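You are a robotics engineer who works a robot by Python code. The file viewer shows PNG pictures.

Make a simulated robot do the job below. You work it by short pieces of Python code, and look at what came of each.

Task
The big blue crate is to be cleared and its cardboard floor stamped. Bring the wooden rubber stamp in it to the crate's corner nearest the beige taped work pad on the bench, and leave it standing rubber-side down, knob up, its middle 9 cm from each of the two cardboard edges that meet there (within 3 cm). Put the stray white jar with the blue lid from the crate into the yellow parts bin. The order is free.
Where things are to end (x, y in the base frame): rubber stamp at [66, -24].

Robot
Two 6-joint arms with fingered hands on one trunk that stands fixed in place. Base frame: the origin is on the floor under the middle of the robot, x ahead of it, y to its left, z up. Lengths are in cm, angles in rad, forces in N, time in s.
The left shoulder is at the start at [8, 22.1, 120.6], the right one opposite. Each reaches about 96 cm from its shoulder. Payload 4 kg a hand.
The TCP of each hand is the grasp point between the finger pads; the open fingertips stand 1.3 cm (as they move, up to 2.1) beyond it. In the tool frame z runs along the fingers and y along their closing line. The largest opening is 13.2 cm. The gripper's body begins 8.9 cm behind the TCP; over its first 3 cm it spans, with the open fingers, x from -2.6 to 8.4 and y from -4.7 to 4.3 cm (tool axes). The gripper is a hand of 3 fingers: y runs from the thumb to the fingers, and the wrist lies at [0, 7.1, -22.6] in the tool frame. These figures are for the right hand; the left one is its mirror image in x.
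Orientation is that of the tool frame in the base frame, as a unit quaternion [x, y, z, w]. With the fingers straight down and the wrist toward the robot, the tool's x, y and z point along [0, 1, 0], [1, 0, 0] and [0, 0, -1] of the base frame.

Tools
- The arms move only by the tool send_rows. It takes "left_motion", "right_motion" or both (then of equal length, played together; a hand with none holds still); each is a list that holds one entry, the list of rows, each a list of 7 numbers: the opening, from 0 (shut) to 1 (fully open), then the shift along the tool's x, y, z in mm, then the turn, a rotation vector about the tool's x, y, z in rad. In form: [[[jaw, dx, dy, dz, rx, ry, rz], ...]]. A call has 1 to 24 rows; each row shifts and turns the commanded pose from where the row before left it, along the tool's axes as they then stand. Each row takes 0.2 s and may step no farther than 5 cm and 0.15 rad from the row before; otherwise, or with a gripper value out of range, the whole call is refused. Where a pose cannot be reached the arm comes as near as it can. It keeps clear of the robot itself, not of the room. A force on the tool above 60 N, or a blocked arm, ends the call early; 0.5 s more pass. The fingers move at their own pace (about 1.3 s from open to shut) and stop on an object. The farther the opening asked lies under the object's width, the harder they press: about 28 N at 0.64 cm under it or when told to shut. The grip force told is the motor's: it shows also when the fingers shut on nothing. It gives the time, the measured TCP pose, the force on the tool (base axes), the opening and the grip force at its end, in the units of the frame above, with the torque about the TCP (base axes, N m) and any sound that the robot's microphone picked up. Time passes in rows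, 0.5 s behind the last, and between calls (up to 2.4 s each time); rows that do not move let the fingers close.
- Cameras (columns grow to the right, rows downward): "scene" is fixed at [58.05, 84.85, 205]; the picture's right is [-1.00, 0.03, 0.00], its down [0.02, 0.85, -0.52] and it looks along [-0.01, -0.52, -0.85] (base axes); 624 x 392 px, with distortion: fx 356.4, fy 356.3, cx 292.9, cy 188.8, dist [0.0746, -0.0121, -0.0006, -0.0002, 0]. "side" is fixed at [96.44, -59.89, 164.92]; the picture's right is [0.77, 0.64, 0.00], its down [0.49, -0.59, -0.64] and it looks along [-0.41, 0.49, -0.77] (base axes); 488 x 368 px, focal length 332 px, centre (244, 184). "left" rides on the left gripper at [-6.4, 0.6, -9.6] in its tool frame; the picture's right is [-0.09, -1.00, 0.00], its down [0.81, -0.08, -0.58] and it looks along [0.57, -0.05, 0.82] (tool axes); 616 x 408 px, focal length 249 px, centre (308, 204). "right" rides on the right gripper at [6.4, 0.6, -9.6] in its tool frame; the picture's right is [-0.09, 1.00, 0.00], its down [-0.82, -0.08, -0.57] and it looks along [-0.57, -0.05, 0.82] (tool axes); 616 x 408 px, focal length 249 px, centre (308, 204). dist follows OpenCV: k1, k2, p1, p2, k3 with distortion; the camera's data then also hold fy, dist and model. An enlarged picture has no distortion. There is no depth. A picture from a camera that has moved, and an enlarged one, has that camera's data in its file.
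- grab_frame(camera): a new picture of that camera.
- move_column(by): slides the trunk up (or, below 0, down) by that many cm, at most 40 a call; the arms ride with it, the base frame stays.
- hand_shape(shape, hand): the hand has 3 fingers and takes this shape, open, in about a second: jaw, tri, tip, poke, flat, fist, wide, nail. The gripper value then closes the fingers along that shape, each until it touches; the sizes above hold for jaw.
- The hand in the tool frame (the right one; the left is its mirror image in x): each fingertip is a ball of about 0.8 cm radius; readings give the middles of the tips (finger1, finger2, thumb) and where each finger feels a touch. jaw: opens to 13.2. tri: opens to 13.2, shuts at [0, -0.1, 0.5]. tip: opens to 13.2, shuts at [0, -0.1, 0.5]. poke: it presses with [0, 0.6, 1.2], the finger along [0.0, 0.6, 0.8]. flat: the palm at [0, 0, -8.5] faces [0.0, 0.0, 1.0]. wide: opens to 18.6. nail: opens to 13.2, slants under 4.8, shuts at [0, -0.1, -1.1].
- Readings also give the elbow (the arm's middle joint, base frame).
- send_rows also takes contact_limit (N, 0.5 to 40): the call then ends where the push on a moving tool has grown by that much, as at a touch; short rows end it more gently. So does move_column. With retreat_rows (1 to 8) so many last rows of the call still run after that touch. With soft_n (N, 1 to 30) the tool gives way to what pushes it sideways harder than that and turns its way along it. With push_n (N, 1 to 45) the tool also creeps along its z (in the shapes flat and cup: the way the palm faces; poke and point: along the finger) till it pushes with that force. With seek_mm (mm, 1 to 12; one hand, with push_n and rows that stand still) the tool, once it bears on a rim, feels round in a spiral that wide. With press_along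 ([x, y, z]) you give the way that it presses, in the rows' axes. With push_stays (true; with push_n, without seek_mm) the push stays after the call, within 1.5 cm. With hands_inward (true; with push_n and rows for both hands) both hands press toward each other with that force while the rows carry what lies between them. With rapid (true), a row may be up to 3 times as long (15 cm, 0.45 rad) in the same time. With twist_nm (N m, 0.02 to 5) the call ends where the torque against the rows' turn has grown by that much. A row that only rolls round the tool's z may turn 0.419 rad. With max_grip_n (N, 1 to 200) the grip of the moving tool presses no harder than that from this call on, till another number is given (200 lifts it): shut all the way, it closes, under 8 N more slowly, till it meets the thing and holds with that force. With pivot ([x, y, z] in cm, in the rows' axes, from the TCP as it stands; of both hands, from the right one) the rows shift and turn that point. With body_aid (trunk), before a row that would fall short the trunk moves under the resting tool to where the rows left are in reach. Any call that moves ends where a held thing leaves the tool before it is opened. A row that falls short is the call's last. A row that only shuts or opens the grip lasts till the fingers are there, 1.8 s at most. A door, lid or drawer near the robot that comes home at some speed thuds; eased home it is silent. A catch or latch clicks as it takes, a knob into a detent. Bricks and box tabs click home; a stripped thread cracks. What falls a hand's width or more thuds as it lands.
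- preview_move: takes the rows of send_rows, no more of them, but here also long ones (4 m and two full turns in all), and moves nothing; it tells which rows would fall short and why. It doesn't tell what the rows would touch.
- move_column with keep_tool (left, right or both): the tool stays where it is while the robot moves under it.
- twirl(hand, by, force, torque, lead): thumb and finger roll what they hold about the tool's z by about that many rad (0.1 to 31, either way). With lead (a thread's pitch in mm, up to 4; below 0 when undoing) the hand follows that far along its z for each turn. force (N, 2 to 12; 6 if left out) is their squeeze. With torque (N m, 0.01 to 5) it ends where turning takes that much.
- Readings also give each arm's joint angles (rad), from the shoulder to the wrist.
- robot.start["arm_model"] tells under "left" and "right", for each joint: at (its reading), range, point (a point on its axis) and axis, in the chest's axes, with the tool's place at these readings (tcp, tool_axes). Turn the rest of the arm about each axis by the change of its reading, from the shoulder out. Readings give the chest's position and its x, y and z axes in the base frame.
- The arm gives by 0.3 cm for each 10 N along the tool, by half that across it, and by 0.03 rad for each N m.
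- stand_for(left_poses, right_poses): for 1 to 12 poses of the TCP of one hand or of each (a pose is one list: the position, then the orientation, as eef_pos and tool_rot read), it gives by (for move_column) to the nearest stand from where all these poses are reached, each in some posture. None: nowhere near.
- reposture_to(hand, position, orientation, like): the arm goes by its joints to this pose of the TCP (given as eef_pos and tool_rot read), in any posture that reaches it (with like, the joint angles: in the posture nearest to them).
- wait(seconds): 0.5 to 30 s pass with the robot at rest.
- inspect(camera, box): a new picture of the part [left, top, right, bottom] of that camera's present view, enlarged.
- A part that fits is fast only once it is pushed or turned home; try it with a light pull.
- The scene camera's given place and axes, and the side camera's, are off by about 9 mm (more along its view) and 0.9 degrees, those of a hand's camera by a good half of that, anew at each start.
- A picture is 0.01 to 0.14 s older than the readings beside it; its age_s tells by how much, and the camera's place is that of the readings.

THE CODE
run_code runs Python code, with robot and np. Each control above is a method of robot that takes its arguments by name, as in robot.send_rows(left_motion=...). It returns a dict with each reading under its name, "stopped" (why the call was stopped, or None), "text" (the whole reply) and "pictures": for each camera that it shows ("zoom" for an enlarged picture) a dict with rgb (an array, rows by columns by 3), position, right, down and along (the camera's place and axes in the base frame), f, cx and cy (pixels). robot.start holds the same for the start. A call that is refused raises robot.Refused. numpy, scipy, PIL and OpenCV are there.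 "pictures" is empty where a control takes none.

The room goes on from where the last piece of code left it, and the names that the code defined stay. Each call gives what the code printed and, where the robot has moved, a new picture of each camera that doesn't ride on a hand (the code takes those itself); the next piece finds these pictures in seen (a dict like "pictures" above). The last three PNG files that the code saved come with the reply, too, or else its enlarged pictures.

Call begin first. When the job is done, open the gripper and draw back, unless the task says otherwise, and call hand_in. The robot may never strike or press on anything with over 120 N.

Request:
begin()

```text
The code runs in /workdir/runs/start0.
time: 0.0
left_eef_pos: [53.21, 68.65, 81.44]
left_tool_rot: [0.687, 0.684, 0.247, -0.003]
left_contact_force: [0.0, 0.1, -0.3]
left_torque: [-0.04, 0.04, 0.04]
left_grip_width: 13.2
left_grasp_force: 0.1
left_shape: jaw
left_fingertips: [[-1.19, 7.37, 0.48], [1.2, 7.42, 0.5], [0.0, -7.5, 0.42]]
left_joint angles: [0.716, 0.649, 0.0, 1.354, -0.531, -2.012, -0.82]
left_elbow: [27.61, 38.88, 92.95]
right_eef_pos: [25.6, -22.15, 127.32]
right_tool_rot: [0.707, 0.708, -0.001, 0.0]
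right_contact_force: [0.0, 0.1, 0.2]
right_torque: [0.01, 0.0, -0.01]
right_grip_width: 13.19
right_grasp_force: 0.0
right_shape: jaw
right_fingertips: [[1.17, 7.43, 0.47], [-1.26, 7.42, 0.47], [-0.01, -7.52, 0.34]]
right_joint angles: [0.01, 1.407, 0.0, 2.241, 0.007, 1.939, -0.005]
right_elbow: [45.38, -22.28, 118.34]
trunk travel left (down, up): [-45.8, 38.2]
chest position: [0.38, 0.11, 120.47]
chest axes: [[1.0, 0.0004, -0.0029], [-0.0004, 1.0, -0.0011], [0.0029, 0.0011, 1.0]]
at 0 s; pictures: scene, side
```

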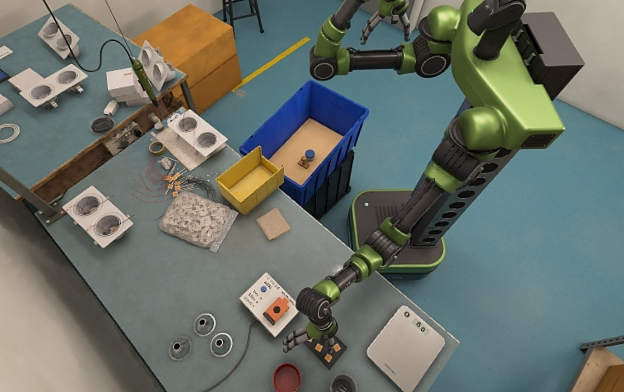

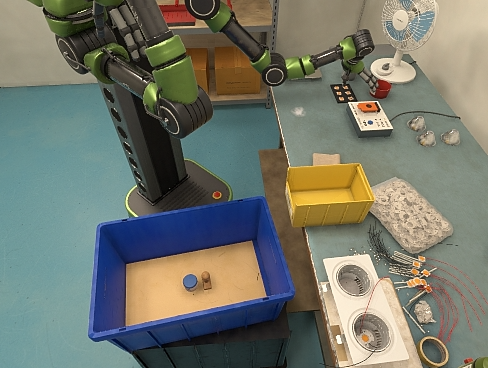

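```python
import numpy as np, json
from PIL import Image
print(robot.start.keys())
print(robot.start["arm_model"])
for k,v in robot.start['pictures'].items(): print(k,{a:b for a,b in v.items() if a!='rgb'})
a=robot.inspect(camera="side",box=[160,250,240,310]); Image.fromarray(a['pictures']['zoom']['rgb']).save('a.png')
b=robot.inspect(camera="scene",box=[210,70,380,250]); Image.fromarray(b['pictures']['zoom']['rgb']).save('b.png')
c=robot.grab_frame(camera="right"); Image.fromarray(c['pictures']['right']['rgb']).save('c.png')
print({a:b for a,b in c['pictures']['right'].items() if a!='rgb'})
print(a['text'])
```

```text
dict_keys(['stopped', 'text', 'time', 'left_eef_pos', 'left_tool_rot', 'left_contact_force', 'left_torque', 'left_grip_width', 'left_grasp_force', 'left_shape', 'left_fingertips', 'left_joint angles', 'left_elbow', 'right_eef_pos', 'right_tool_rot', 'right_contact_force', 'right_torque', 'right_grip_width', 'right_grasp_force', 'right_shape', 'right_fingertips', 'right_joint angles', 'right_elbow', 'trunk travel left (down, up)', 'chest position', 'chest axes', 'pictures', 'arm_model'])
{'left': {'at': [0.71558, 0.64926, 0.0, 1.35472, -0.52988, -2.01271, -0.82013], 'range': [[-1.8675, 1.8675], [-1.15192, 2.16421], [0.0, 0.0], [0.03491, 2.56563], [-2.86234, 2.86234], [-2.00713, 2.00713], [-3.00197, 3.00197]], 'point': [[7.62, 21.94, 10.42], [7.65, 21.95, 0.06], [12.81, 26.43, -8.88], [27.12, 38.84, -27.44], [35.82, 46.4, -26.26], [51.72, 60.24, -16.43], [49.32, 62.38, -22.65]], 'axis': [[-0.0029, -0.0011, 1.0], [0.656, -0.7547, 0.0011], [0.0, 0.0, 0.0], [0.656, -0.7547, 0.0011], [-0.6838, -0.595, -0.4225], [0.7276, -0.5115, -0.4572], [0.343, -0.3059, 0.8881]], 'slides': [False, False, False, False, False, False, False], 'tcp': [52.75, 68.49, -38.56], 'tool_axes':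 [[-0.0619, 0.9361, 0.3463], [0.9385, -0.0635, 0.3394], [0.3397, 0.346, -0.8746]]}, 'right': {'at': [0.011, 1.40726, 0.0, 2.24083, 0.00785, 1.93871, -0.00611], 'range': [[-1.8675, 1.8675], [-1.15192, 2.16421], [0.0, 0.0], [0.03491, 2.56563], [-2.86234, 2.86234], [-2.00713, 2.00713], [-3.00197, 3.00197]], 'point': [[7.62, -22.22, 10.37], [7.65, -22.21, 0.01], [18.75, -22.33, -1.79], [45.27, -22.62, -2.24], [43.25, -22.61, 9.17], [31.9, -22.51, 29.47], [27.43, -22.51, 24.09]], 'axis': [[0.0029, 0.0011, -1.0], [-0.011, -0.9999, -0.0011], [0.0, 0.0, 0.0], [-0.011, -0.9999, -0.0011], [-0.4876, 0.0044, 0.873], [-0.0042, -1.0, 0.0027], [-0.6392, 0.0006, -0.7691]], 'slides': [False, False, False, False, False, False, False], 'tcp': [24.94, -22.49, 6.88], 'tool_axes': [[-0.0004, 1.0, 0.0012], [1.0, 0.0004, 0.0047], [0.0047, 0.0012, -1.0]]}}
scene {'position': array([ 58.05,  84.85, 205.  ]), 'right': array([-0.9996,  0.0279,  0.    ]), 'down': array([ 0.0238,  0.8531, -0.5213]), 'along': array([-0.0146, -0.5211, -0.8534]), 'f': 356.4, 'cx': 292.9, 'cy': 188.8, 'fy': 356.3, 'dist': array([ 0.0746, -0.0121, -0.0006, -0.0002,  0.    ]), 'model': 'radial', 'age_s': 0.086}
right {'position': array([ 26.14, -15.91, 136.91]), 'right': array([ 9.958e-01, -9.180e-02, -8.000e-04]), 'down': array([-0.0746, -0.8145,  0.5754]), 'along': array([-0.0535, -0.5729, -0.8179]), 'f': 248.6, 'cx': 308.0, 'cy': 204.0, 'age_s': 0.052}
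left {'position': array([50.78, 59.28, 88.04]), 'right': array([-0.9311, -0.0238, -0.3639]), 'down': array([-0.3117,  0.5698,  0.7603]), 'along': array([ 0.1893,  0.8214, -0.5379]), 'f': 248.6, 'cx': 308.0, 'cy': 204.0, 'age_s': 0.03}
side {'position': array([ 96.44, -59.89, 164.92]), 'right': array([0.7657, 0.6432, 0.    ]), 'down': array([ 0.4947, -0.589 , -0.6389]), 'along': array([-0.4109,  0.4893, -0.7692]), 'f': 332.4, 'cx': 244.0, 'cy': 184.0, 'age_s': 0.085}
{'position': array([ 26.14, -15.91, 136.91]), 'right': array([ 9.958e-01, -9.180e-02, -8.000e-04]), 'down': array([-0.0746, -0.8145,  0.5754]), 'along': array([-0.0535, -0.5729, -0.8179]), 'f': 248.6, 'cx': 308.0, 'cy': 204.0, 'age_s': 0.052}
6.10 times; it has an f, cx and cy of its own
at 0 s; pictures: a.png, b.png, c.png
```

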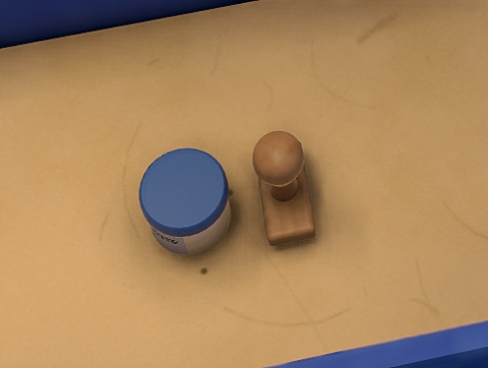

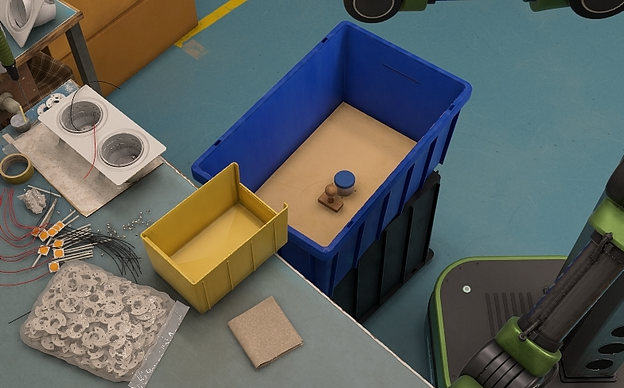

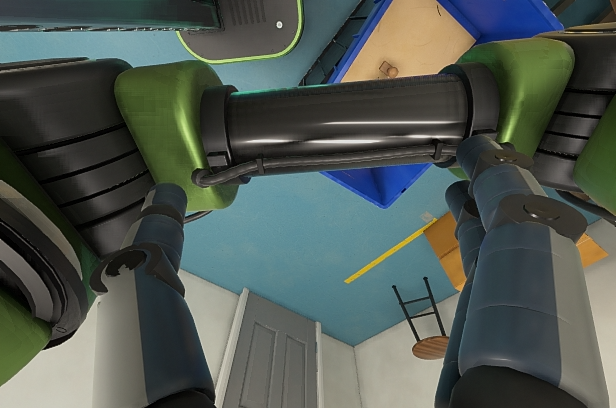

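```python
import cv2
from scipy.spatial.transform import Rotation as R
def ray(p,u,v):
    if 'dist' in p and p.get('dist') is not None:
        K=np.array([[p['f'],0,p['cx']],[0,p.get('fy',p['f']),p['cy']],[0,0,1]])
        x,y=cv2.undistortPoints(np.array([[[u,v]]],float),K,np.array(p['dist']))[0,0]
    else:
        x=(u-p['cx'])/p['f']; y=(v-p['cy'])/p.get('fy',p['f'])
    d=np.array(p['along'])+x*np.array(p['right'])+y*np.array(p['down'])
    return np.array(p['position'],float),d/np.linalg.norm(d)
def tri(*obs):
    A=np.zeros((3,3));b=np.zeros(3);rs=[]
    for p,u,v in obs:
        o,d=ray(p,u,v);M=np.eye(3)-np.outer(d,d);A+=M;b+=M@o;rs.append((o,M))
    X=np.linalg.solve(A,b)
    return X.round(2),[round(float(np.linalg.norm(M@(X-o))),2) for o,M in rs]
def onz(p,u,v,z):
    o,d=ray(p,u,v);return (o+d*(z-o[2])/d[2]).round(2)
def proj(p,X):
    d=np.array(X,float)-p['position']
    c=np.array([d@p['right'],d@p['down'],d@p['along']])
    if 'dist' in p and p.get('dist') is not None:
        K=np.array([[p['f'],0,p['cx']],[0,p.get('fy',p['f']),p['cy']],[0,0,1]])
        return cv2.projectPoints(c[None],np.zeros(3),np.zeros(3),K,np.array(p['dist']))[0].ravel()
    return np.array([p['cx']+p['f']*c[0]/c[2],p['cy']+p['f']*c[1]/c[2]])
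def save(p,n,s=1):
    im=Image.fromarray(p['rgb'])
    if s!=1: im=im.resize((int(im.width*s),int(im.height*s)),Image.LANCZOS)
    im.save(n)
za=a['pictures']['zoom'];zb=b['pictures']['zoom']
print({k:v for k,v in za.items() if k!='rgb'});print({k:v for k,v in zb.items() if k!='rgb'})
print('lid',tri((za,184,188),(zb,344.5,178)))
print('knob',tri((za,278,157),(zb,331,190)))
zc=robot.inspect(camera="side",box=[70,170,320,358])['pictures']['zoom'];save(zc,'a.png',2)
zd=robot.inspect(camera="scene",box=[205,75,375,245])['pictures']['zoom'];save(zd,'b.png',2)
ze=robot.inspect(camera="side",box=[265,135,395,245])['pictures']['zoom'];save(ze,'c.png',2)
```

```text
{'position': array([ 96.44, -59.89, 164.92]), 'right': array([0.7657, 0.6432, 0.    ]), 'down': array([ 0.4947, -0.589 , -0.6389]), 'along': array([-0.4109,  0.4893, -0.7692]), 'f': 2027.7, 'cx': 512.4, 'cy': -401.6, 'age_s': 0.085}
{'position': array([ 58.05,  84.85, 205.  ]), 'right': array([-0.9996,  0.0279,  0.    ]), 'down': array([ 0.0238,  0.8531, -0.5213]), 'along': array([-0.0146, -0.5211, -0.8534]), 'f': 773.8, 'cx': 307.4, 'cy': 255.6, 'age_s': 0.086}
lid (array([ 46.61, -33.81,  46.92]), [1.47, 1.47])
knob (array([ 50.26, -29.08,  48.46]), [1.42, 1.42])
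at 0 s; pictures: a.png, b.png, c.png
```

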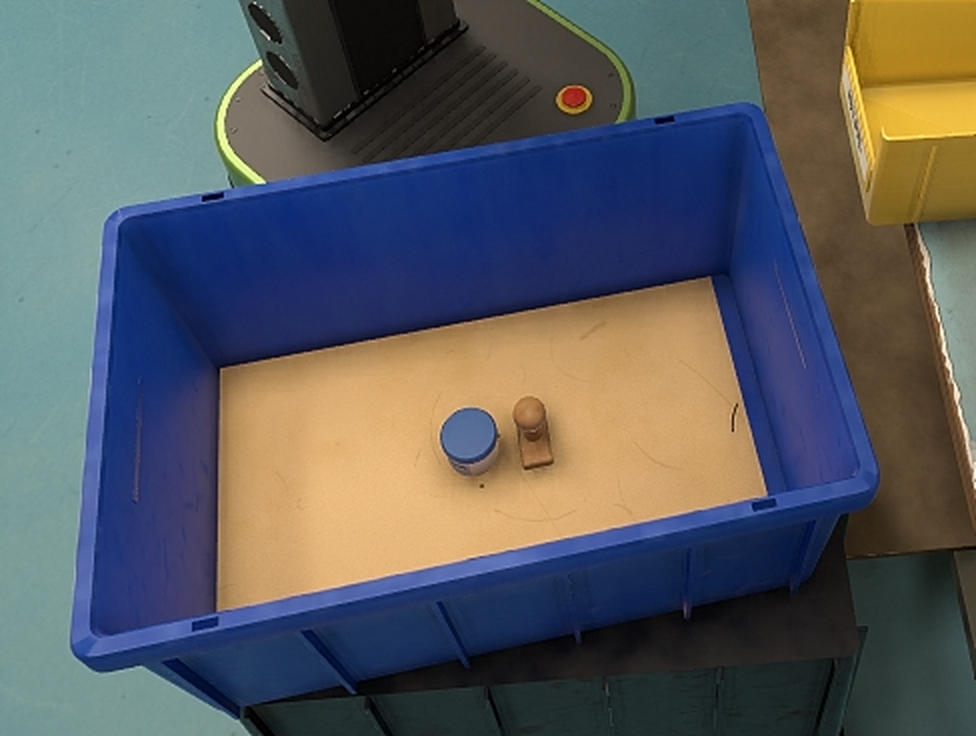

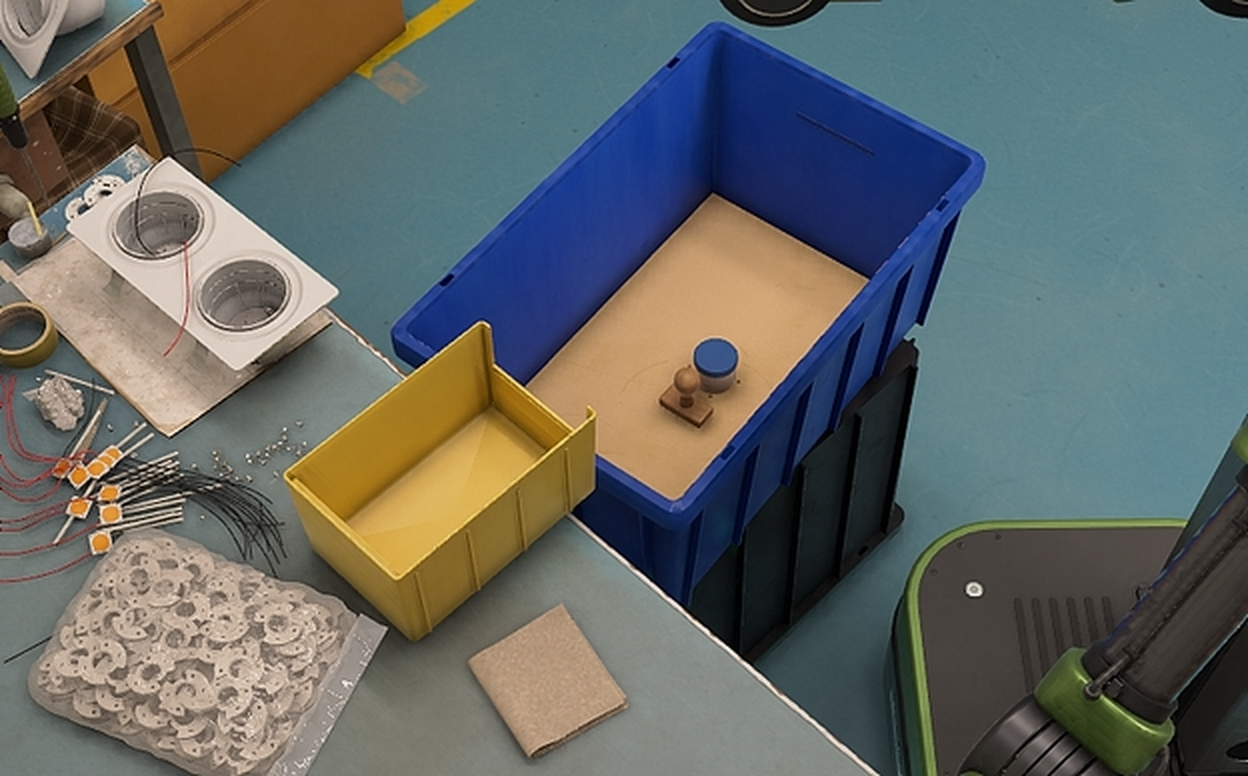

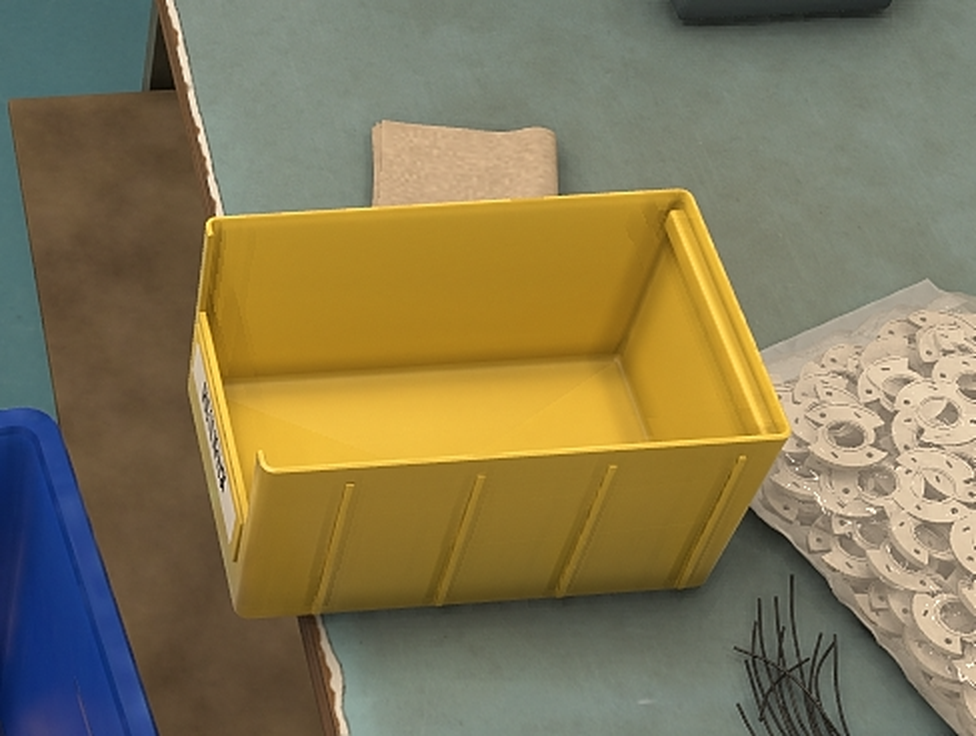

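```python
def T(p1,a1,p2,a2): return tri((p1,a1[0]/2,a1[1]/2),(p2,a2[0]/2,a2[1]/2))
print('crate rim near robot, far from bench',T(zc,(108,212),zd,(985,160)))
print('crate rim near robot, bench',T(zc,(760,105),zd,(678,522)))
print('crate rim away, far from bench',T(zc,(75,655),zd,(720,24)))
print('crate rim away, bench',T(zc,(878,490),zd,(393,330)))
print('stamp base?',T(zc,(553,463),zd,(660,402)), T(zc,(523,467),zd,(672,386)))
print('bin',T(ze,(208,220),zd,(593,410)),T(ze,(686,190),zd,(397,578)),T(ze,(788,438),zd,(285,475)),T(ze,(262,470),zd,(487,322)))
print('bin bottom', T(ze,(698,586),zd,(303,535)))
for z in (38,40,42):
    print(z,'card',[onz(zc,u/2,v/2,z) for u,v in [(220,368),(711,277),(767,494),(217,608)]],[onz(zd,u/2,v/2,z) for u,v in [(714,193),(868,279),(527,385)]])
print('cloth',T(ze,(376,123),zd,(627,706)),T(ze,(553,130),zd,(531,757)))
```

```text
crate rim near robot, far from bench (array([ 15.95, -44.63,  67.64]), [1.12, 1.12])
crate rim near robot, bench (array([52.91,  2.03, 67.69]), [1.3, 1.3])
crate rim away, far from bench (array([ 45.11, -68.04,  66.94]), [1.62, 1.62])
crate rim away, bench (array([ 82.28, -21.97,  68.54]), [1.66, 1.66])
stamp base? (array([ 53.44, -29.85,  43.04]), [1.51, 1.51]) (array([ 51.75, -32.04,  43.32]), [1.35, 1.35])
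bin (array([60.62,  2.73, 88.11]), [1.12, 1.12]) (array([76.91, 18.81, 88.04]), [1.09, 1.09]) (array([87.1 ,  8.34, 87.91]), [1.21, 1.21]) (array([70.37, -7.49, 87.74]), [1.41, 1.41])
bin bottom (array([87.06,  7.6 , 76.82]), [0.73, 0.73])
38 card [array([ 19.06, -43.41,  38.  ]), array([51.97, -1.42, 38.  ]), array([ 71.71, -16.88,  38.  ]), array([ 38.78, -58.74,  38.  ])] [array([ 43.27, -68.74,  38.  ]), array([ 23.86, -53.14,  38.  ]), array([ 68.47, -37.22,  38.  ])]
40 card [array([ 20.28, -43.67,  40.  ]), array([52.67, -2.34, 40.  ]), array([ 72.1 , -17.56,  40.  ]), array([ 39.69, -58.76,  40.  ])] [array([ 43.45, -66.9 ,  40.  ]), array([ 24.27, -51.48,  40.  ]), array([ 68.35, -35.76,  40.  ])]
42 card [array([ 21.49, -43.93,  42.  ]), array([53.37, -3.26, 42.  ]), array([ 72.49, -18.23,  42.  ]), array([ 40.59, -58.77,  42.  ])] [array([ 43.63, -65.06,  42.  ]), array([ 24.68, -49.83,  42.  ]), array([ 68.22, -34.3 ,  42.  ])]
cloth (array([58.15, 25.13, 75.63]), [0.96, 0.96]) (array([66.4 , 30.02, 76.61]), [0.99, 0.99])
at 0 s; pictures: none, as the robot has not moved
```

```python
from scipy.optimize import least_squares
AM=robot.start['arm_model']
def fk(q,hand='right',chest=None,dz=0):
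    m=AM[hand];Rm=np.eye(3);t=np.zeros(3);pts=[]
    for i in range(7):
        p=np.array(m['point'][i]);ax=np.array(m['axis'][i])
        pts.append(Rm@p+t)
        if np.linalg.norm(ax)<.5: continue
        Ri=R.from_rotvec(ax/np.linalg.norm(ax)*(q[i]-m['at'][i])).as_matrix()
        t=Rm@(p-Ri@p)+t;Rm=Rm@Ri
    C=np.array(robot.start['chest axes']).T;c=np.array(robot.start['chest position'])+[0,0,dz]
    return C@(Rm@np.array(m['tcp'])+t)+c, C@Rm@np.array(m['tool_axes']).T, np.array([C@p+c for p in pts])
def iks(pos,Rt,hand='right',dz=0,n=40):
    m=AM[hand];rg=np.array(m['range']);idx=[0,1,3,4,5,6];out=[];rs=np.random.RandomState(0)
    def full(x):
        q=np.zeros(7);q[idx]=x;return q
    def res(x):
        p,Rr,_=fk(full(x),hand,dz=dz);return np.r_[p-pos,30*R.from_matrix(Rr@Rt.T).as_rotvec()]
    for k in range(n):
        x0=rs.uniform(rg[idx,0],rg[idx,1]);s=least_squares(res,x0,bounds=(rg[idx,0],rg[idx,1]),max_nfev=60)
        if s.cost<.01 and not any(np.abs(full(s.x)-o).max()<.05 for o in out): out.append(full(s.x))
    return out
def Rdown(yaw_deg):  # yaw of tool y in base
    a=np.radians(yaw_deg);y=np.array([np.cos(a),np.sin(a),0]);z=np.array([0,0,-1.]);return np.c_[np.cross(y,z),y,z]
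np.set_printoptions(precision=2,suppress=True)
print(fk(robot.start['right_joint angles'])[0])
for name,pos,dz in [('look',[48,-32,85],0),('pick',[48,-32,46],-15),('place',[66,-24,48],-15),('overplace',[66,-24,80],-15),('overbin',[74,5,100],0),('bin',[74,5,81],0)]:
    for q in iks(np.array(pos,float),Rdown(141.5),dz=dz,n=12):
        pts=fk(q,dz=dz)[2];print(name,q,'elbow',pts[3],'wrist',pts[5])
```

```text
[ 25.36 -22.34 127.29]
look [0.16 0.16 0.   2.27 2.81 1.79 0.33] elbow [ 17.63 -23.63  84.07] wrist [ 42.47 -27.6  107.56]
look [ 0.16  0.16  0.    2.27 -0.33 -1.79 -2.81] elbow [ 17.63 -23.63  84.07] wrist [ 42.47 -27.6  107.55]
pick [ 0.16 -0.09  0.    1.79  2.78  1.1   0.58] elbow [  8.49 -22.17  67.8 ] wrist [ 42.47 -27.6   68.56]
pick [ 0.16 -0.09  0.    1.79 -0.36 -1.1  -2.56] elbow [  8.49 -22.17  67.8 ] wrist [ 42.47 -27.6   68.55]
place [-0.05  0.4   0.    1.23  2.65  1.12  0.82] elbow [ 26.14 -21.24  72.44] wrist [ 60.47 -19.6   70.56]
place [-0.05  0.4   0.    1.23 -0.49 -1.12 -2.32] elbow [ 26.15 -21.23  72.44] wrist [ 60.47 -19.6   70.55]
overplace [-0.05  0.7   0.    1.72  2.69  1.83  0.47] elbow [ 35.12 -20.81  79.31] wrist [ 60.47 -19.6  102.56]
overplace [-0.05  0.7   0.    1.72 -0.45 -1.83 -2.68] elbow [ 35.13 -20.81  79.31] wrist [ 60.47 -19.6  102.55]
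overbin [-0.48  1.18  0.    0.88  2.51  1.7   0.95] elbow [ 40.11  -5.38 109.85] wrist [ 68.47   9.4  122.56]
overbin [-0.48  1.18  0.    0.88 -0.63 -1.7  -2.19] elbow [ 40.11  -5.38 109.85] wrist [ 68.47   9.4  122.55]
bin [-0.48  1.01  0.    0.67  2.5   1.39  1.18] elbow [ 37.95  -6.51 103.67] wrist [ 68.47   9.4  103.56]
bin [-0.48  1.01  0.    0.67 -0.64 -1.39 -1.97] elbow [ 37.95  -6.51 103.67] wrist [ 68.47   9.4  103.55]
at 0 s; pictures: none, as the robot has not moved
```

```python
S={}
def upd(r):
    global S
    if 'right_eef_pos' in r: S=r
    return r
def show(r,h='right'):
    upd(r)
    print('t',r['time'],'stop',r['stopped'],'pos',r[h+'_eef_pos'],'rot',r[h+'_tool_rot'],'F',r[h+'_contact_force'],'w',r[h+'_grip_width'],'gf',r[h+'_grasp_force'],'q',r[h+'_joint angles'],'elb',r[h+'_elbow'],'chest',r['chest position'])
    for l in r['text'].split('\n'):
        if not l.startswith(('left_','right_','time','chest','trunk travel')): print('   |',l)
def pose(h='right'): return np.array(S[h+'_eef_pos'],float),R.from_quat(S[h+'_tool_rot']).as_matrix()
def mkrows(p0,R0,p1,R1,jaw,step=3.0,rstep=0.12,n=None):
    d=np.array(p1,float)-p0;rv=R.from_matrix(R0.T@R1).as_rotvec()
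    if n is None: n=int(max(1,np.ceil(np.linalg.norm(d)/step),np.ceil(np.linalg.norm(rv)/rstep)))
    rows=[];Rc=R0.copy()
    for i in range(n):
        rows.append([float(jaw),*map(float,Rc.T@d/n*10),*map(float,rv/n)]);Rc=Rc@R.from_rotvec(rv/n).as_matrix()
    return rows
r=robot.move_column(by=12);show(r);show(r,'left')
p,Rl=pose('left')
print(Rl)
ax=np.cross(Rl[:,2],[0,0,1]);ax/=np.linalg.norm(ax)
R1=R.from_rotvec(ax*0.6).as_matrix()@Rl
rowsL=mkrows(p,Rl,p+[0,0,18],R1,1)
print(robot.preview_move(left_motion=[rowsL])['text'])
q0=np.array(S['right_joint angles'])
for q1 in iks(np.array([48,-32,98.]),Rdown(141.5),dz=12,n=12):
    print(q1)
    for t in np.linspace(0,1,9):
        a_=fk(q0+(q1-q0)*t,dz=12);print('  ',a_[0],a_[2][3],a_[2][5])
```

```text
t 2.1 stop None pos [25.63, -22.17, 139.24] rot [0.707, 0.708, -0.001, 0.0] F [0.2, 0.1, -0.1] w 13.19 gf 0.1 q [0.009, 1.408, 0.0, 2.239, 0.007, 1.939, -0.005] elb [45.47, -22.22, 130.29] chest [0.35, 0.19, 132.57]
t 2.1 stop None pos [53.2, 68.73, 93.42] rot [0.686, 0.684, 0.246, -0.004] F [0.8, -0.7, 0.4] w 13.2 gf 0.1 q [0.716, 0.649, 0.0, 1.354, -0.531, -2.014, -0.82] elb [27.57, 38.9, 104.87] chest [0.35, 0.19, 132.57]
[[-0.06  0.94  0.33]
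 [ 0.94 -0.06  0.34]
 [ 0.34  0.33 -0.88]]
every row is in reach
left fingertips at the last pose, as now bent (base frame): [[59.1, 65.9, 115.3], [58.5, 67.7, 116.8], [47.8, 70.8, 106.8]]
[0.16 0.18 0.   2.28 2.81 1.82 0.32]
   [ 25.37 -22.32 139.35] [ 45.66 -22.42 130.15] [ 32.41 -22.31 161.91]
   [ 26.78 -28.99 137.1 ] [ 44.84 -23.1  124.43] [ 36.43 -22.88 157.8 ]
   [ 29.88 -35.08 135.01] [ 43.16 -23.72 118.9 ] [ 39.75 -23.57 153.14]
   [ 34.45 -39.91 132.11] [ 40.64 -24.21 113.69] [ 42.3  -24.33 148.06]
   [ 39.75 -42.89 127.68] [ 37.35 -24.55 108.92] [ 44.04 -25.12 142.67]
   [ 44.73 -43.62 121.45] [ 33.37 -24.7  104.7 ] [ 44.92 -25.89 137.09]
   [ 48.29 -41.92 113.78] [ 28.81 -24.62 101.13] [ 44.95 -26.6  131.47]
   [ 49.52 -37.92 105.56] [ 23.77 -24.31  98.3 ] [ 44.12 -27.18 125.91]
   [ 48. -32.  98.] [ 18.38 -23.75  96.28] [ 42.47 -27.6  120.56]
[ 0.16  0.18  0.    2.28 -0.33 -1.82 -2.82]
   [ 25.37 -22.32 139.35] [ 45.66 -22.42 130.15] [ 32.41 -22.31 161.91]
   [ 17.71 -18.39 144.08] [ 44.84 -23.1  124.43] [ 36.43 -22.87 157.8 ]
   [ 17.78 -14.93 154.52] [ 43.16 -23.71 118.9 ] [ 39.75 -23.56 153.14]
   [ 28.16 -13.74 163.76] [ 40.64 -24.21 113.69] [ 42.3  -24.32 148.06]
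   [ 45.42 -15.9  164.39] [ 37.35 -24.55 108.92] [ 44.04 -25.11 142.67]
   [ 61.56 -20.92 153.13] [ 33.37 -24.7  104.7 ] [ 44.92 -25.88 137.09]
   [ 68.52 -26.74 133.14] [ 28.81 -24.62 101.13] [ 44.95 -26.58 131.46]
   [ 63.   -30.92 112.19] [ 23.77 -24.31  98.3 ] [ 44.12 -27.17 125.91]
   [ 48. -32.  98.] [ 18.38 -23.75  96.28] [ 42.47 -27.6  120.56]
at 2 s; pictures: scene, side
```

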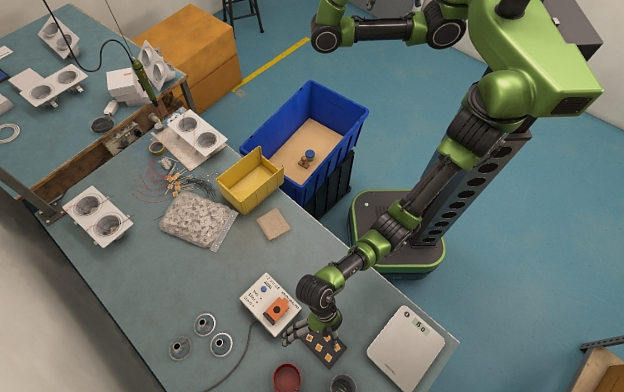

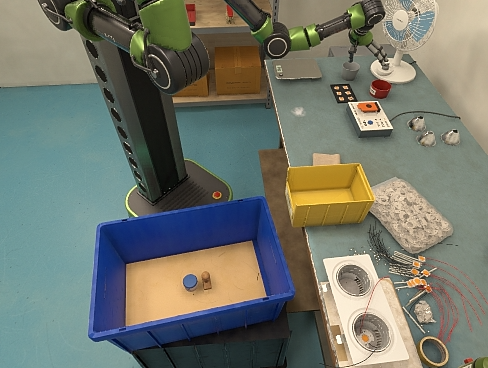

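```python
p,Rl=pose('left')
rowsL=mkrows(p,Rl,p+[-4,-7,16],R1,1)
pv=robot.preview_move(left_motion=[rowsL])['text'];print(pv)
if 'every row' in pv:
    show(robot.send_rows(left_motion=[rowsL]),'left')
Rg=Rdown(141.5)
r=robot.reposture_to(hand='right',position=[48,-32,98],orientation=R.from_matrix(Rg).as_quat().tolist(),like=[0.16,0.18,0,2.28,2.81,1.82,0.32]);show(r)
h1=robot.grab_frame(camera='right')['pictures']['right'];save(h1,'a.png',2)
```

```text
left hand would fall short: row 1 (row 1: joint 5 at its end (1 is at the shoulder); short by 1.2 cm and 0.035 rad; another posture of the arm reaches the last pose; with body_aid the robot looks for a place from which the rows are in reach)
left fingertips at the last pose, as now bent (base frame): [[55.2, 59.0, 113.2], [54.5, 60.7, 114.7], [43.8, 63.8, 104.8]]
t 6.8 stop None pos [47.98, -31.96, 97.97] rot [-0.433, 0.901, 0.0, 0.0] F [0.0, -0.1, 0.4] w 13.19 gf 0.0 q [0.162, 0.178, 0.0, 2.292, 2.81, 1.822, 0.323] elb [18.08, -23.77, 96.11] chest [0.35, 0.11, 132.49]
at 7 s; pictures: scene, side, a.png
```

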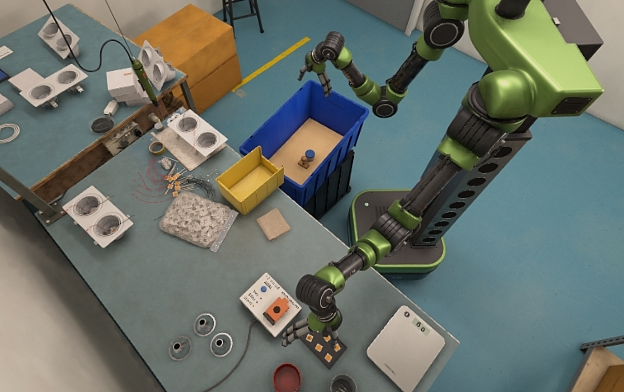

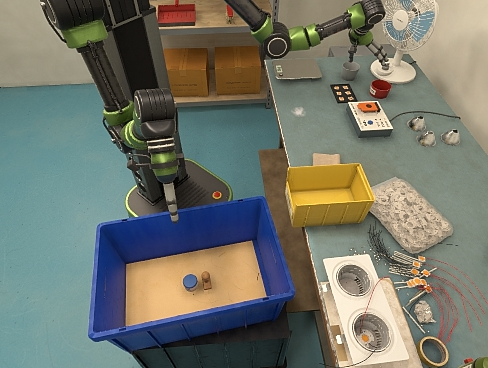

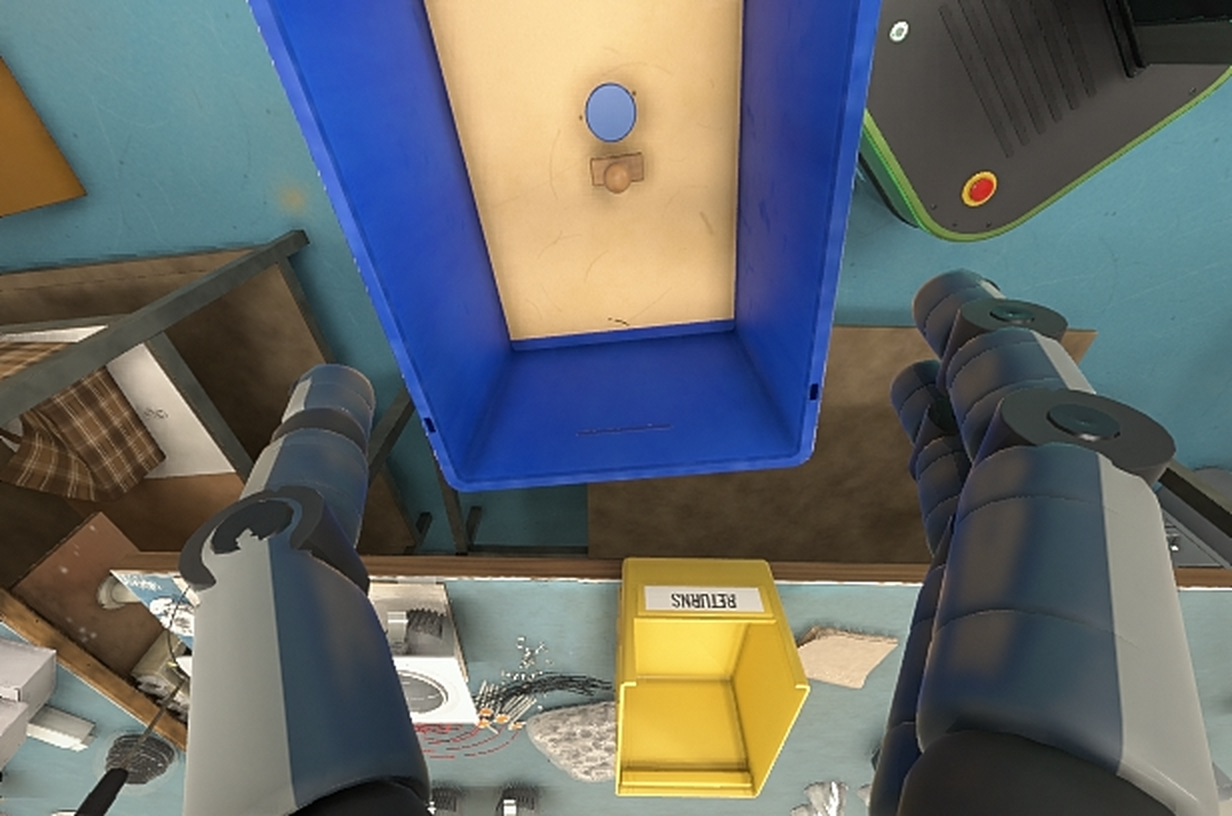

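```python
p,Rl=pose('left')
Rm_=R.from_rotvec(ax*0.3).as_matrix()@Rl
rowsL=mkrows(p,Rl,p+[0,0,2],Rm_,1)+mkrows(p+[0,0,2],Rm_,p+[-3,-5,16],R1,1)
pv=robot.preview_move(left_motion=[rowsL])['text'];print(pv)
if 'every row' in pv:
    show(robot.send_rows(left_motion=[rowsL]),'left')
def go(p1,R1=None,jaw=1,step=3.0,rstep=0.1,check=True,tail=0,**kw):
    p0,R0=pose()
    if R1 is None: R1=R0
    rows=mkrows(p0,R0,p1,R1,jaw,step,rstep)+[[float(jaw),0,0,0,0,0,0]]*tail
    assert len(rows)<=24,len(rows)
    if check:
        pv=robot.preview_move(right_motion=[rows])['text']
        if 'every row' not in pv: print(pv);raise RuntimeError('not in reach')
    r=robot.send_rows(right_motion=[rows],**kw);show(r);return r
def cam(n=None,s=2):
    p=robot.grab_frame(camera='right')['pictures']['right']
    if n: save(p,n,s)
    return p
L=np.array([np.cos(np.radians(51.5)),np.sin(np.radians(51.5)),0]);W=np.array([L[1],-L[0],0])
go(np.array([48,-32,82.])-8*L+6*W,Rg,tail=2);h2=cam('a.png')
go(np.array([48,-32,82.])+10*L+8*W,Rg,tail=2);h3=cam('b.png')
go(np.array([48,-32,82.])-0*L-5*W,Rg,tail=2);h4=cam('c.png')
```

```text
every row is in reach
left fingertips at the last pose, as now bent (base frame): [[56.2, 61.0, 113.2], [55.5, 62.7, 114.8], [44.8, 65.9, 104.8]]
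t 9.8 stop None pos [50.12, 63.58, 109.72] rot [0.604, 0.603, 0.522, -0.008] F [-0.2, 0.0, 0.3] w 13.2 gf 0.1 q [0.649, 0.396, 0.0, 2.103, -0.599, -1.934, -0.757] elb [22.47, 32.99, 99.1] chest [0.32, 0.07, 132.49]
   | left joints allow a turn about the tool's z of: [2.269, -0.175]
right hand would fall short: row 4, 6 (row 4: joint 4 at its end (1 is at the shoulder); short by 2.8 cm and 0.017 rad; another posture of the arm reaches the last pose; with body_aid the robot looks for a place from which the rows are in reach)
right fingertips at the last pose, as now bent (base frame): [[41.2, -38.3, 81.5], [42.7, -36.5, 81.5], [53.6, -46.6, 81.6]]
Traceback (most recent call last):
  File "code7", line 22, in <module>
    go(np.array([48,-32,82.])-8*L+6*W,Rg,tail=2);h2=cam('a.png')
    ~~^^^^^^^^^^^^^^^^^^^^^^^^^^^^^^^^^^^^^^^^^^
  File "code7", line 15, in go
    if 'every row' not in pv: print(pv);raise RuntimeError('not in reach')
                                        ^^^^^^^^^^^^^^^^^^^^^^^^^^^^^^^^^^
RuntimeError: not in reach
at 10 s; pictures: scene, side
```

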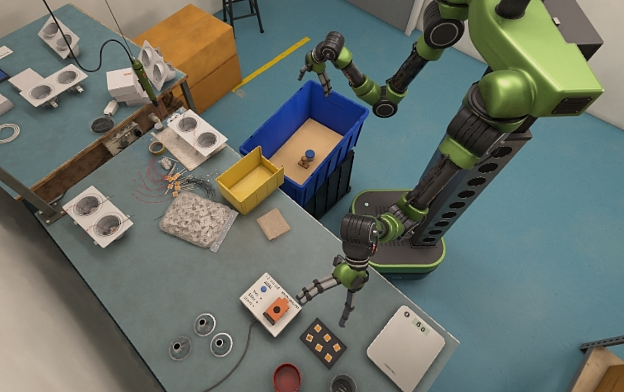

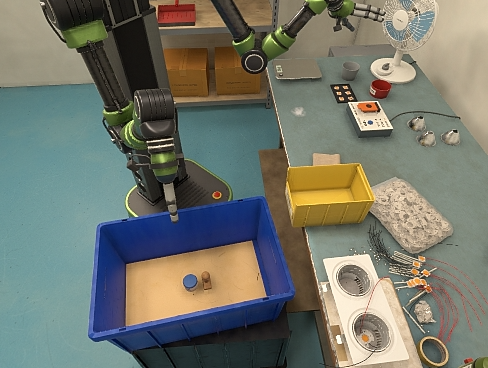

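```python
go(np.array([48,-32,80.])+10*L+8*W,Rg,tail=2);h2=cam('a.png')
go(np.array([48,-32,78.])+3*L-5*W,Rg,tail=2);h3=cam('b.png')
go(np.array([48,-32,72.])-0*L+2*W,Rg,tail=2);h4=cam('c.png')
```

```text
t 12.1 stop None pos [60.52, -29.2, 80.15] rot [-0.437, 0.899, -0.001, 0.0] F [0.1, -0.1, -0.6] w 13.19 gf 0.0 q [0.058, 0.246, 0.0, 1.604, 2.747, 1.269, 0.614] elb [20.71, -22.61, 96.94] chest [0.33, 0.07, 132.49]
   | right joints allow a turn about the tool's z of: [1.396, -0.175]
t 13.8 stop None pos [45.89, -26.52, 77.88] rot [-0.432, 0.902, 0.0, -0.003] F [0.1, 0.2, 0.7] w 13.19 gf 0.0 q [0.0, -0.145, 0.0, 1.993, 2.709, 1.295, 0.674] elb [6.18, -21.9, 95.15] chest [0.32, 0.08, 132.49]
   | right joints allow a turn about the tool's z of: [1.222, -0.175]
t 15.7 stop None pos [49.76, -33.06, 71.84] rot [-0.433, 0.901, 0.002, 0.004] F [0.6, 0.4, 1.8] w 13.19 gf 0.1 q [0.183, -0.045, 0.0, 1.717, 2.793, 1.059, 0.571] elb [10.14, -22.31, 94.97] chest [0.33, 0.07, 132.45]
   | right joints allow a turn about the tool's z of: [1.571, 0.0]
at 16 s; pictures: scene, side, a.png, b.png, c.png
```

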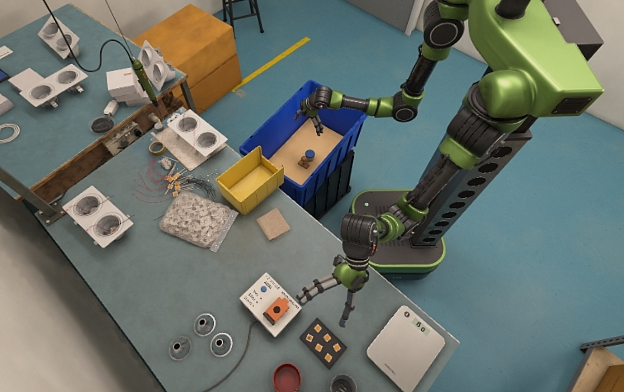

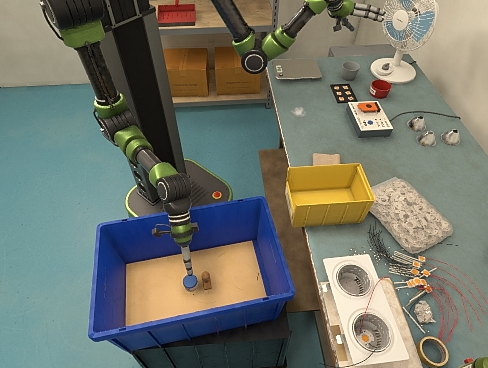

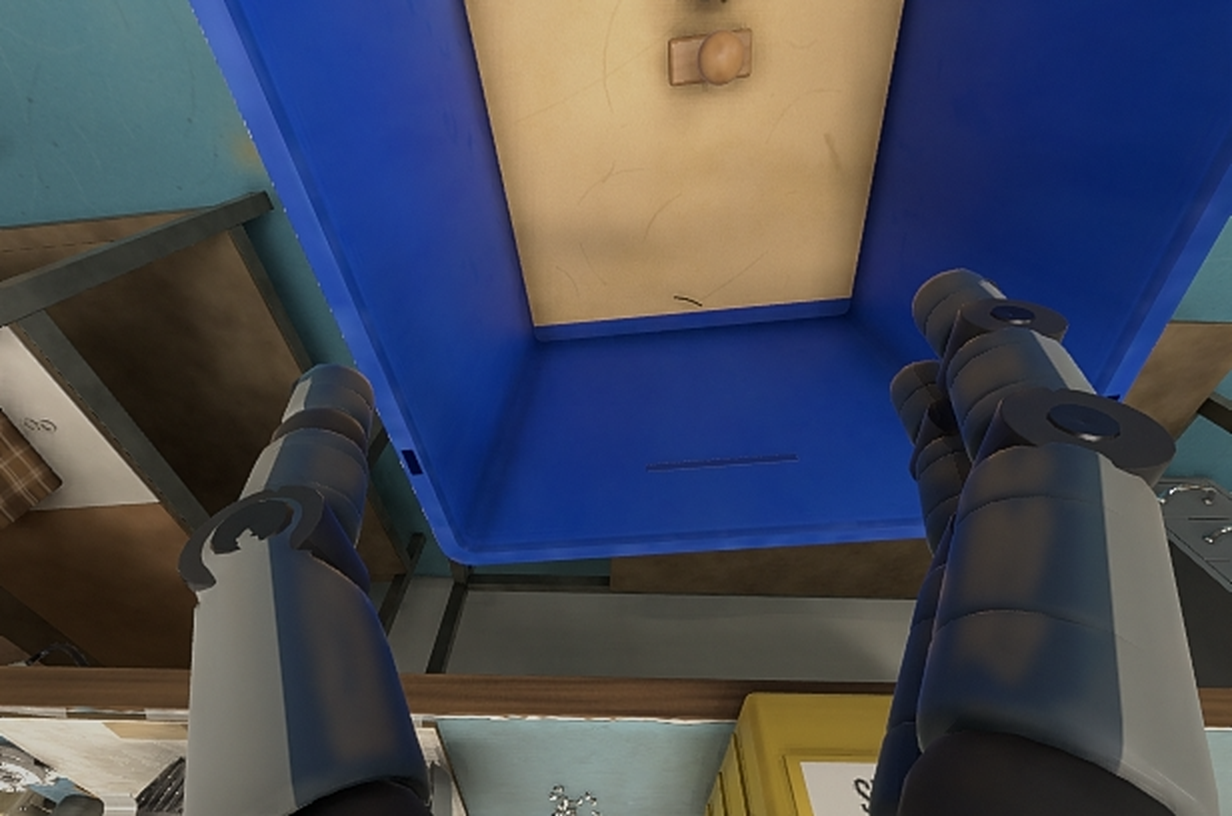

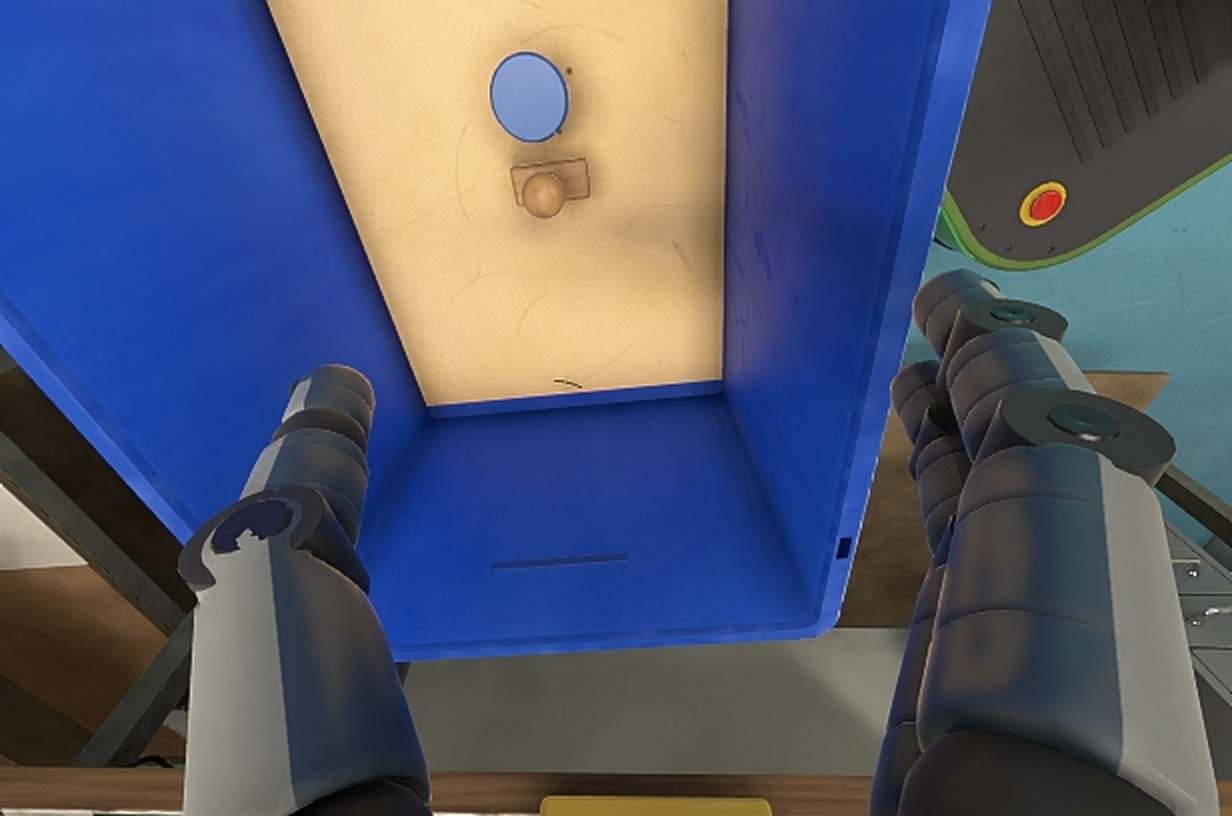

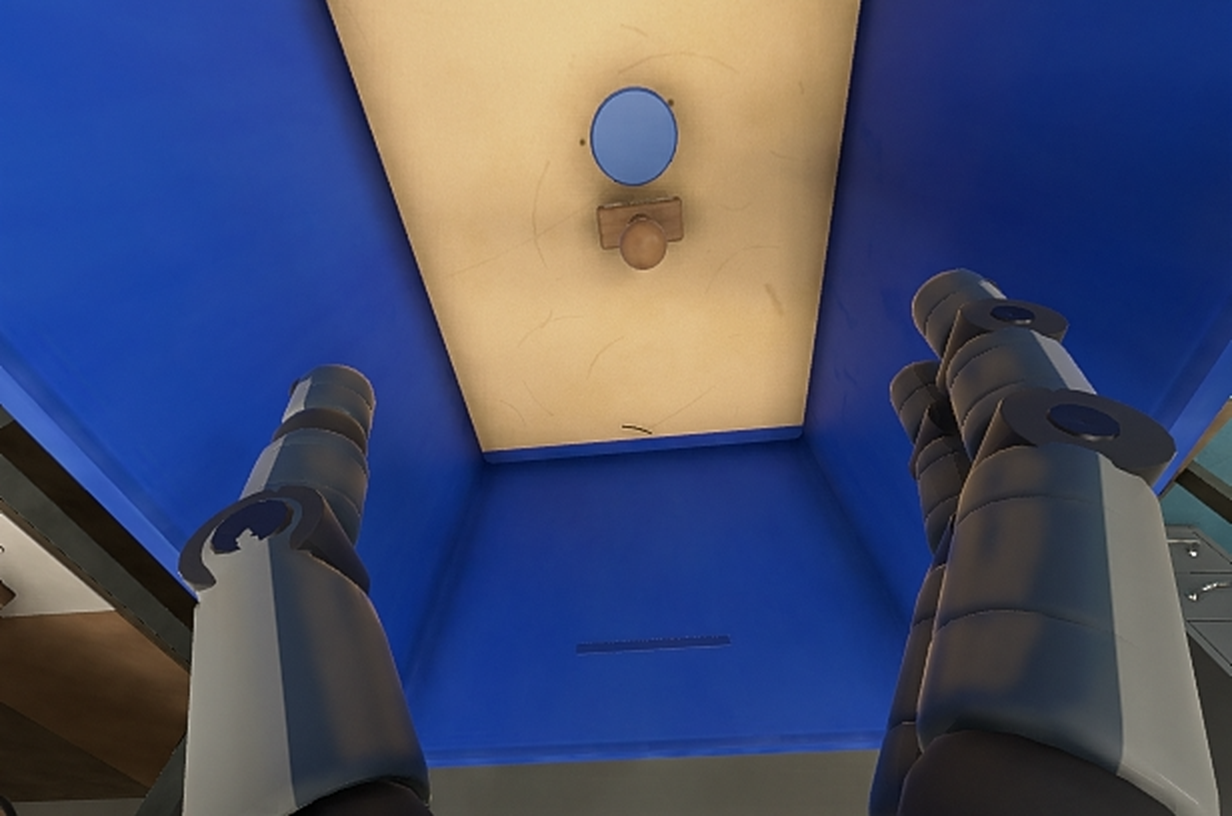

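```python
def TT(*o): return tri(*[(p,(u+.5)/2-.5,(v+.5)/2-.5) for p,u,v in o])
print('knob',TT((h1,617,177),(h2,721,57),(h3,543,195),(h4,643,244)))
print('lid',TT((h1,610.5,112),(h3,529,97),(h4,634,136)))
print('corner far',TT((h1,511,341),(h2,534,326),(h3,427,406),(h4,483,452)))
print('corner near',TT((h1,734,319),(h2,851,297),(h3,722,379),(h4,803,425)))
print('mark',TT((h1,618,321),(h2,688,299),(h3,568,382),(h4,637,428)))
print('dot',TT((h1,634,93),(h3,569,71),(h4,671,102)))
print('base c1',TT((h1,590,160),(h2,669,39),(h3,511,167),(h4,598,207)))
print('base c2',TT((h1,643,154),(h2,751,29),(h3,587,159),(h4,681,198)))
print('slot',TT((h1,431,425),(h2,411,462)),TT((h1,814,391),(h3,844,548)))
print('bin',TT((h1,624,560),(h2,748,695),(h3,543,798)),TT((h1,768,561),(h3,769,800)))
```

```text
knob (array([ 50.85, -28.98,  48.61]), [0.06, 0.05, 0.05, 0.08])
lid (array([ 47.12, -33.8 ,  47.19]), [0.09, 0.0, 0.09])
corner far (array([ 78.09, -23.08,  42.28]), [0.15, 0.07, 0.1, 0.14])
corner near (array([52.49, -3.45, 42.63]), [0.12, 0.02, 0.09, 0.1])
mark (array([ 64.45, -14.55,  42.67]), [0.17, 0.05, 0.05, 0.14])
dot (array([ 44.28, -33.1 ,  43.29]), [0.07, 0.04, 0.1])
base c1 (array([ 52.37, -31.89,  43.47]), [0.17, 0.0, 0.07, 0.16])
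base c2 (array([ 47.58, -28.09,  43.31]), [0.14, 0.07, 0.01, 0.08])
slot (array([ 77.58, -28.06,  68.13]), [0.07, 0.07]) (array([47.95, -5.54, 68.68]), [0.01, 0.01])
bin (array([71.25, -6.83, 75.83]), [0.1, 0.1, 0.05]) (array([61.17,  3.3 , 75.82]), [0.01, 0.01])
at 16 s; pictures: none, as the robot has not moved
```

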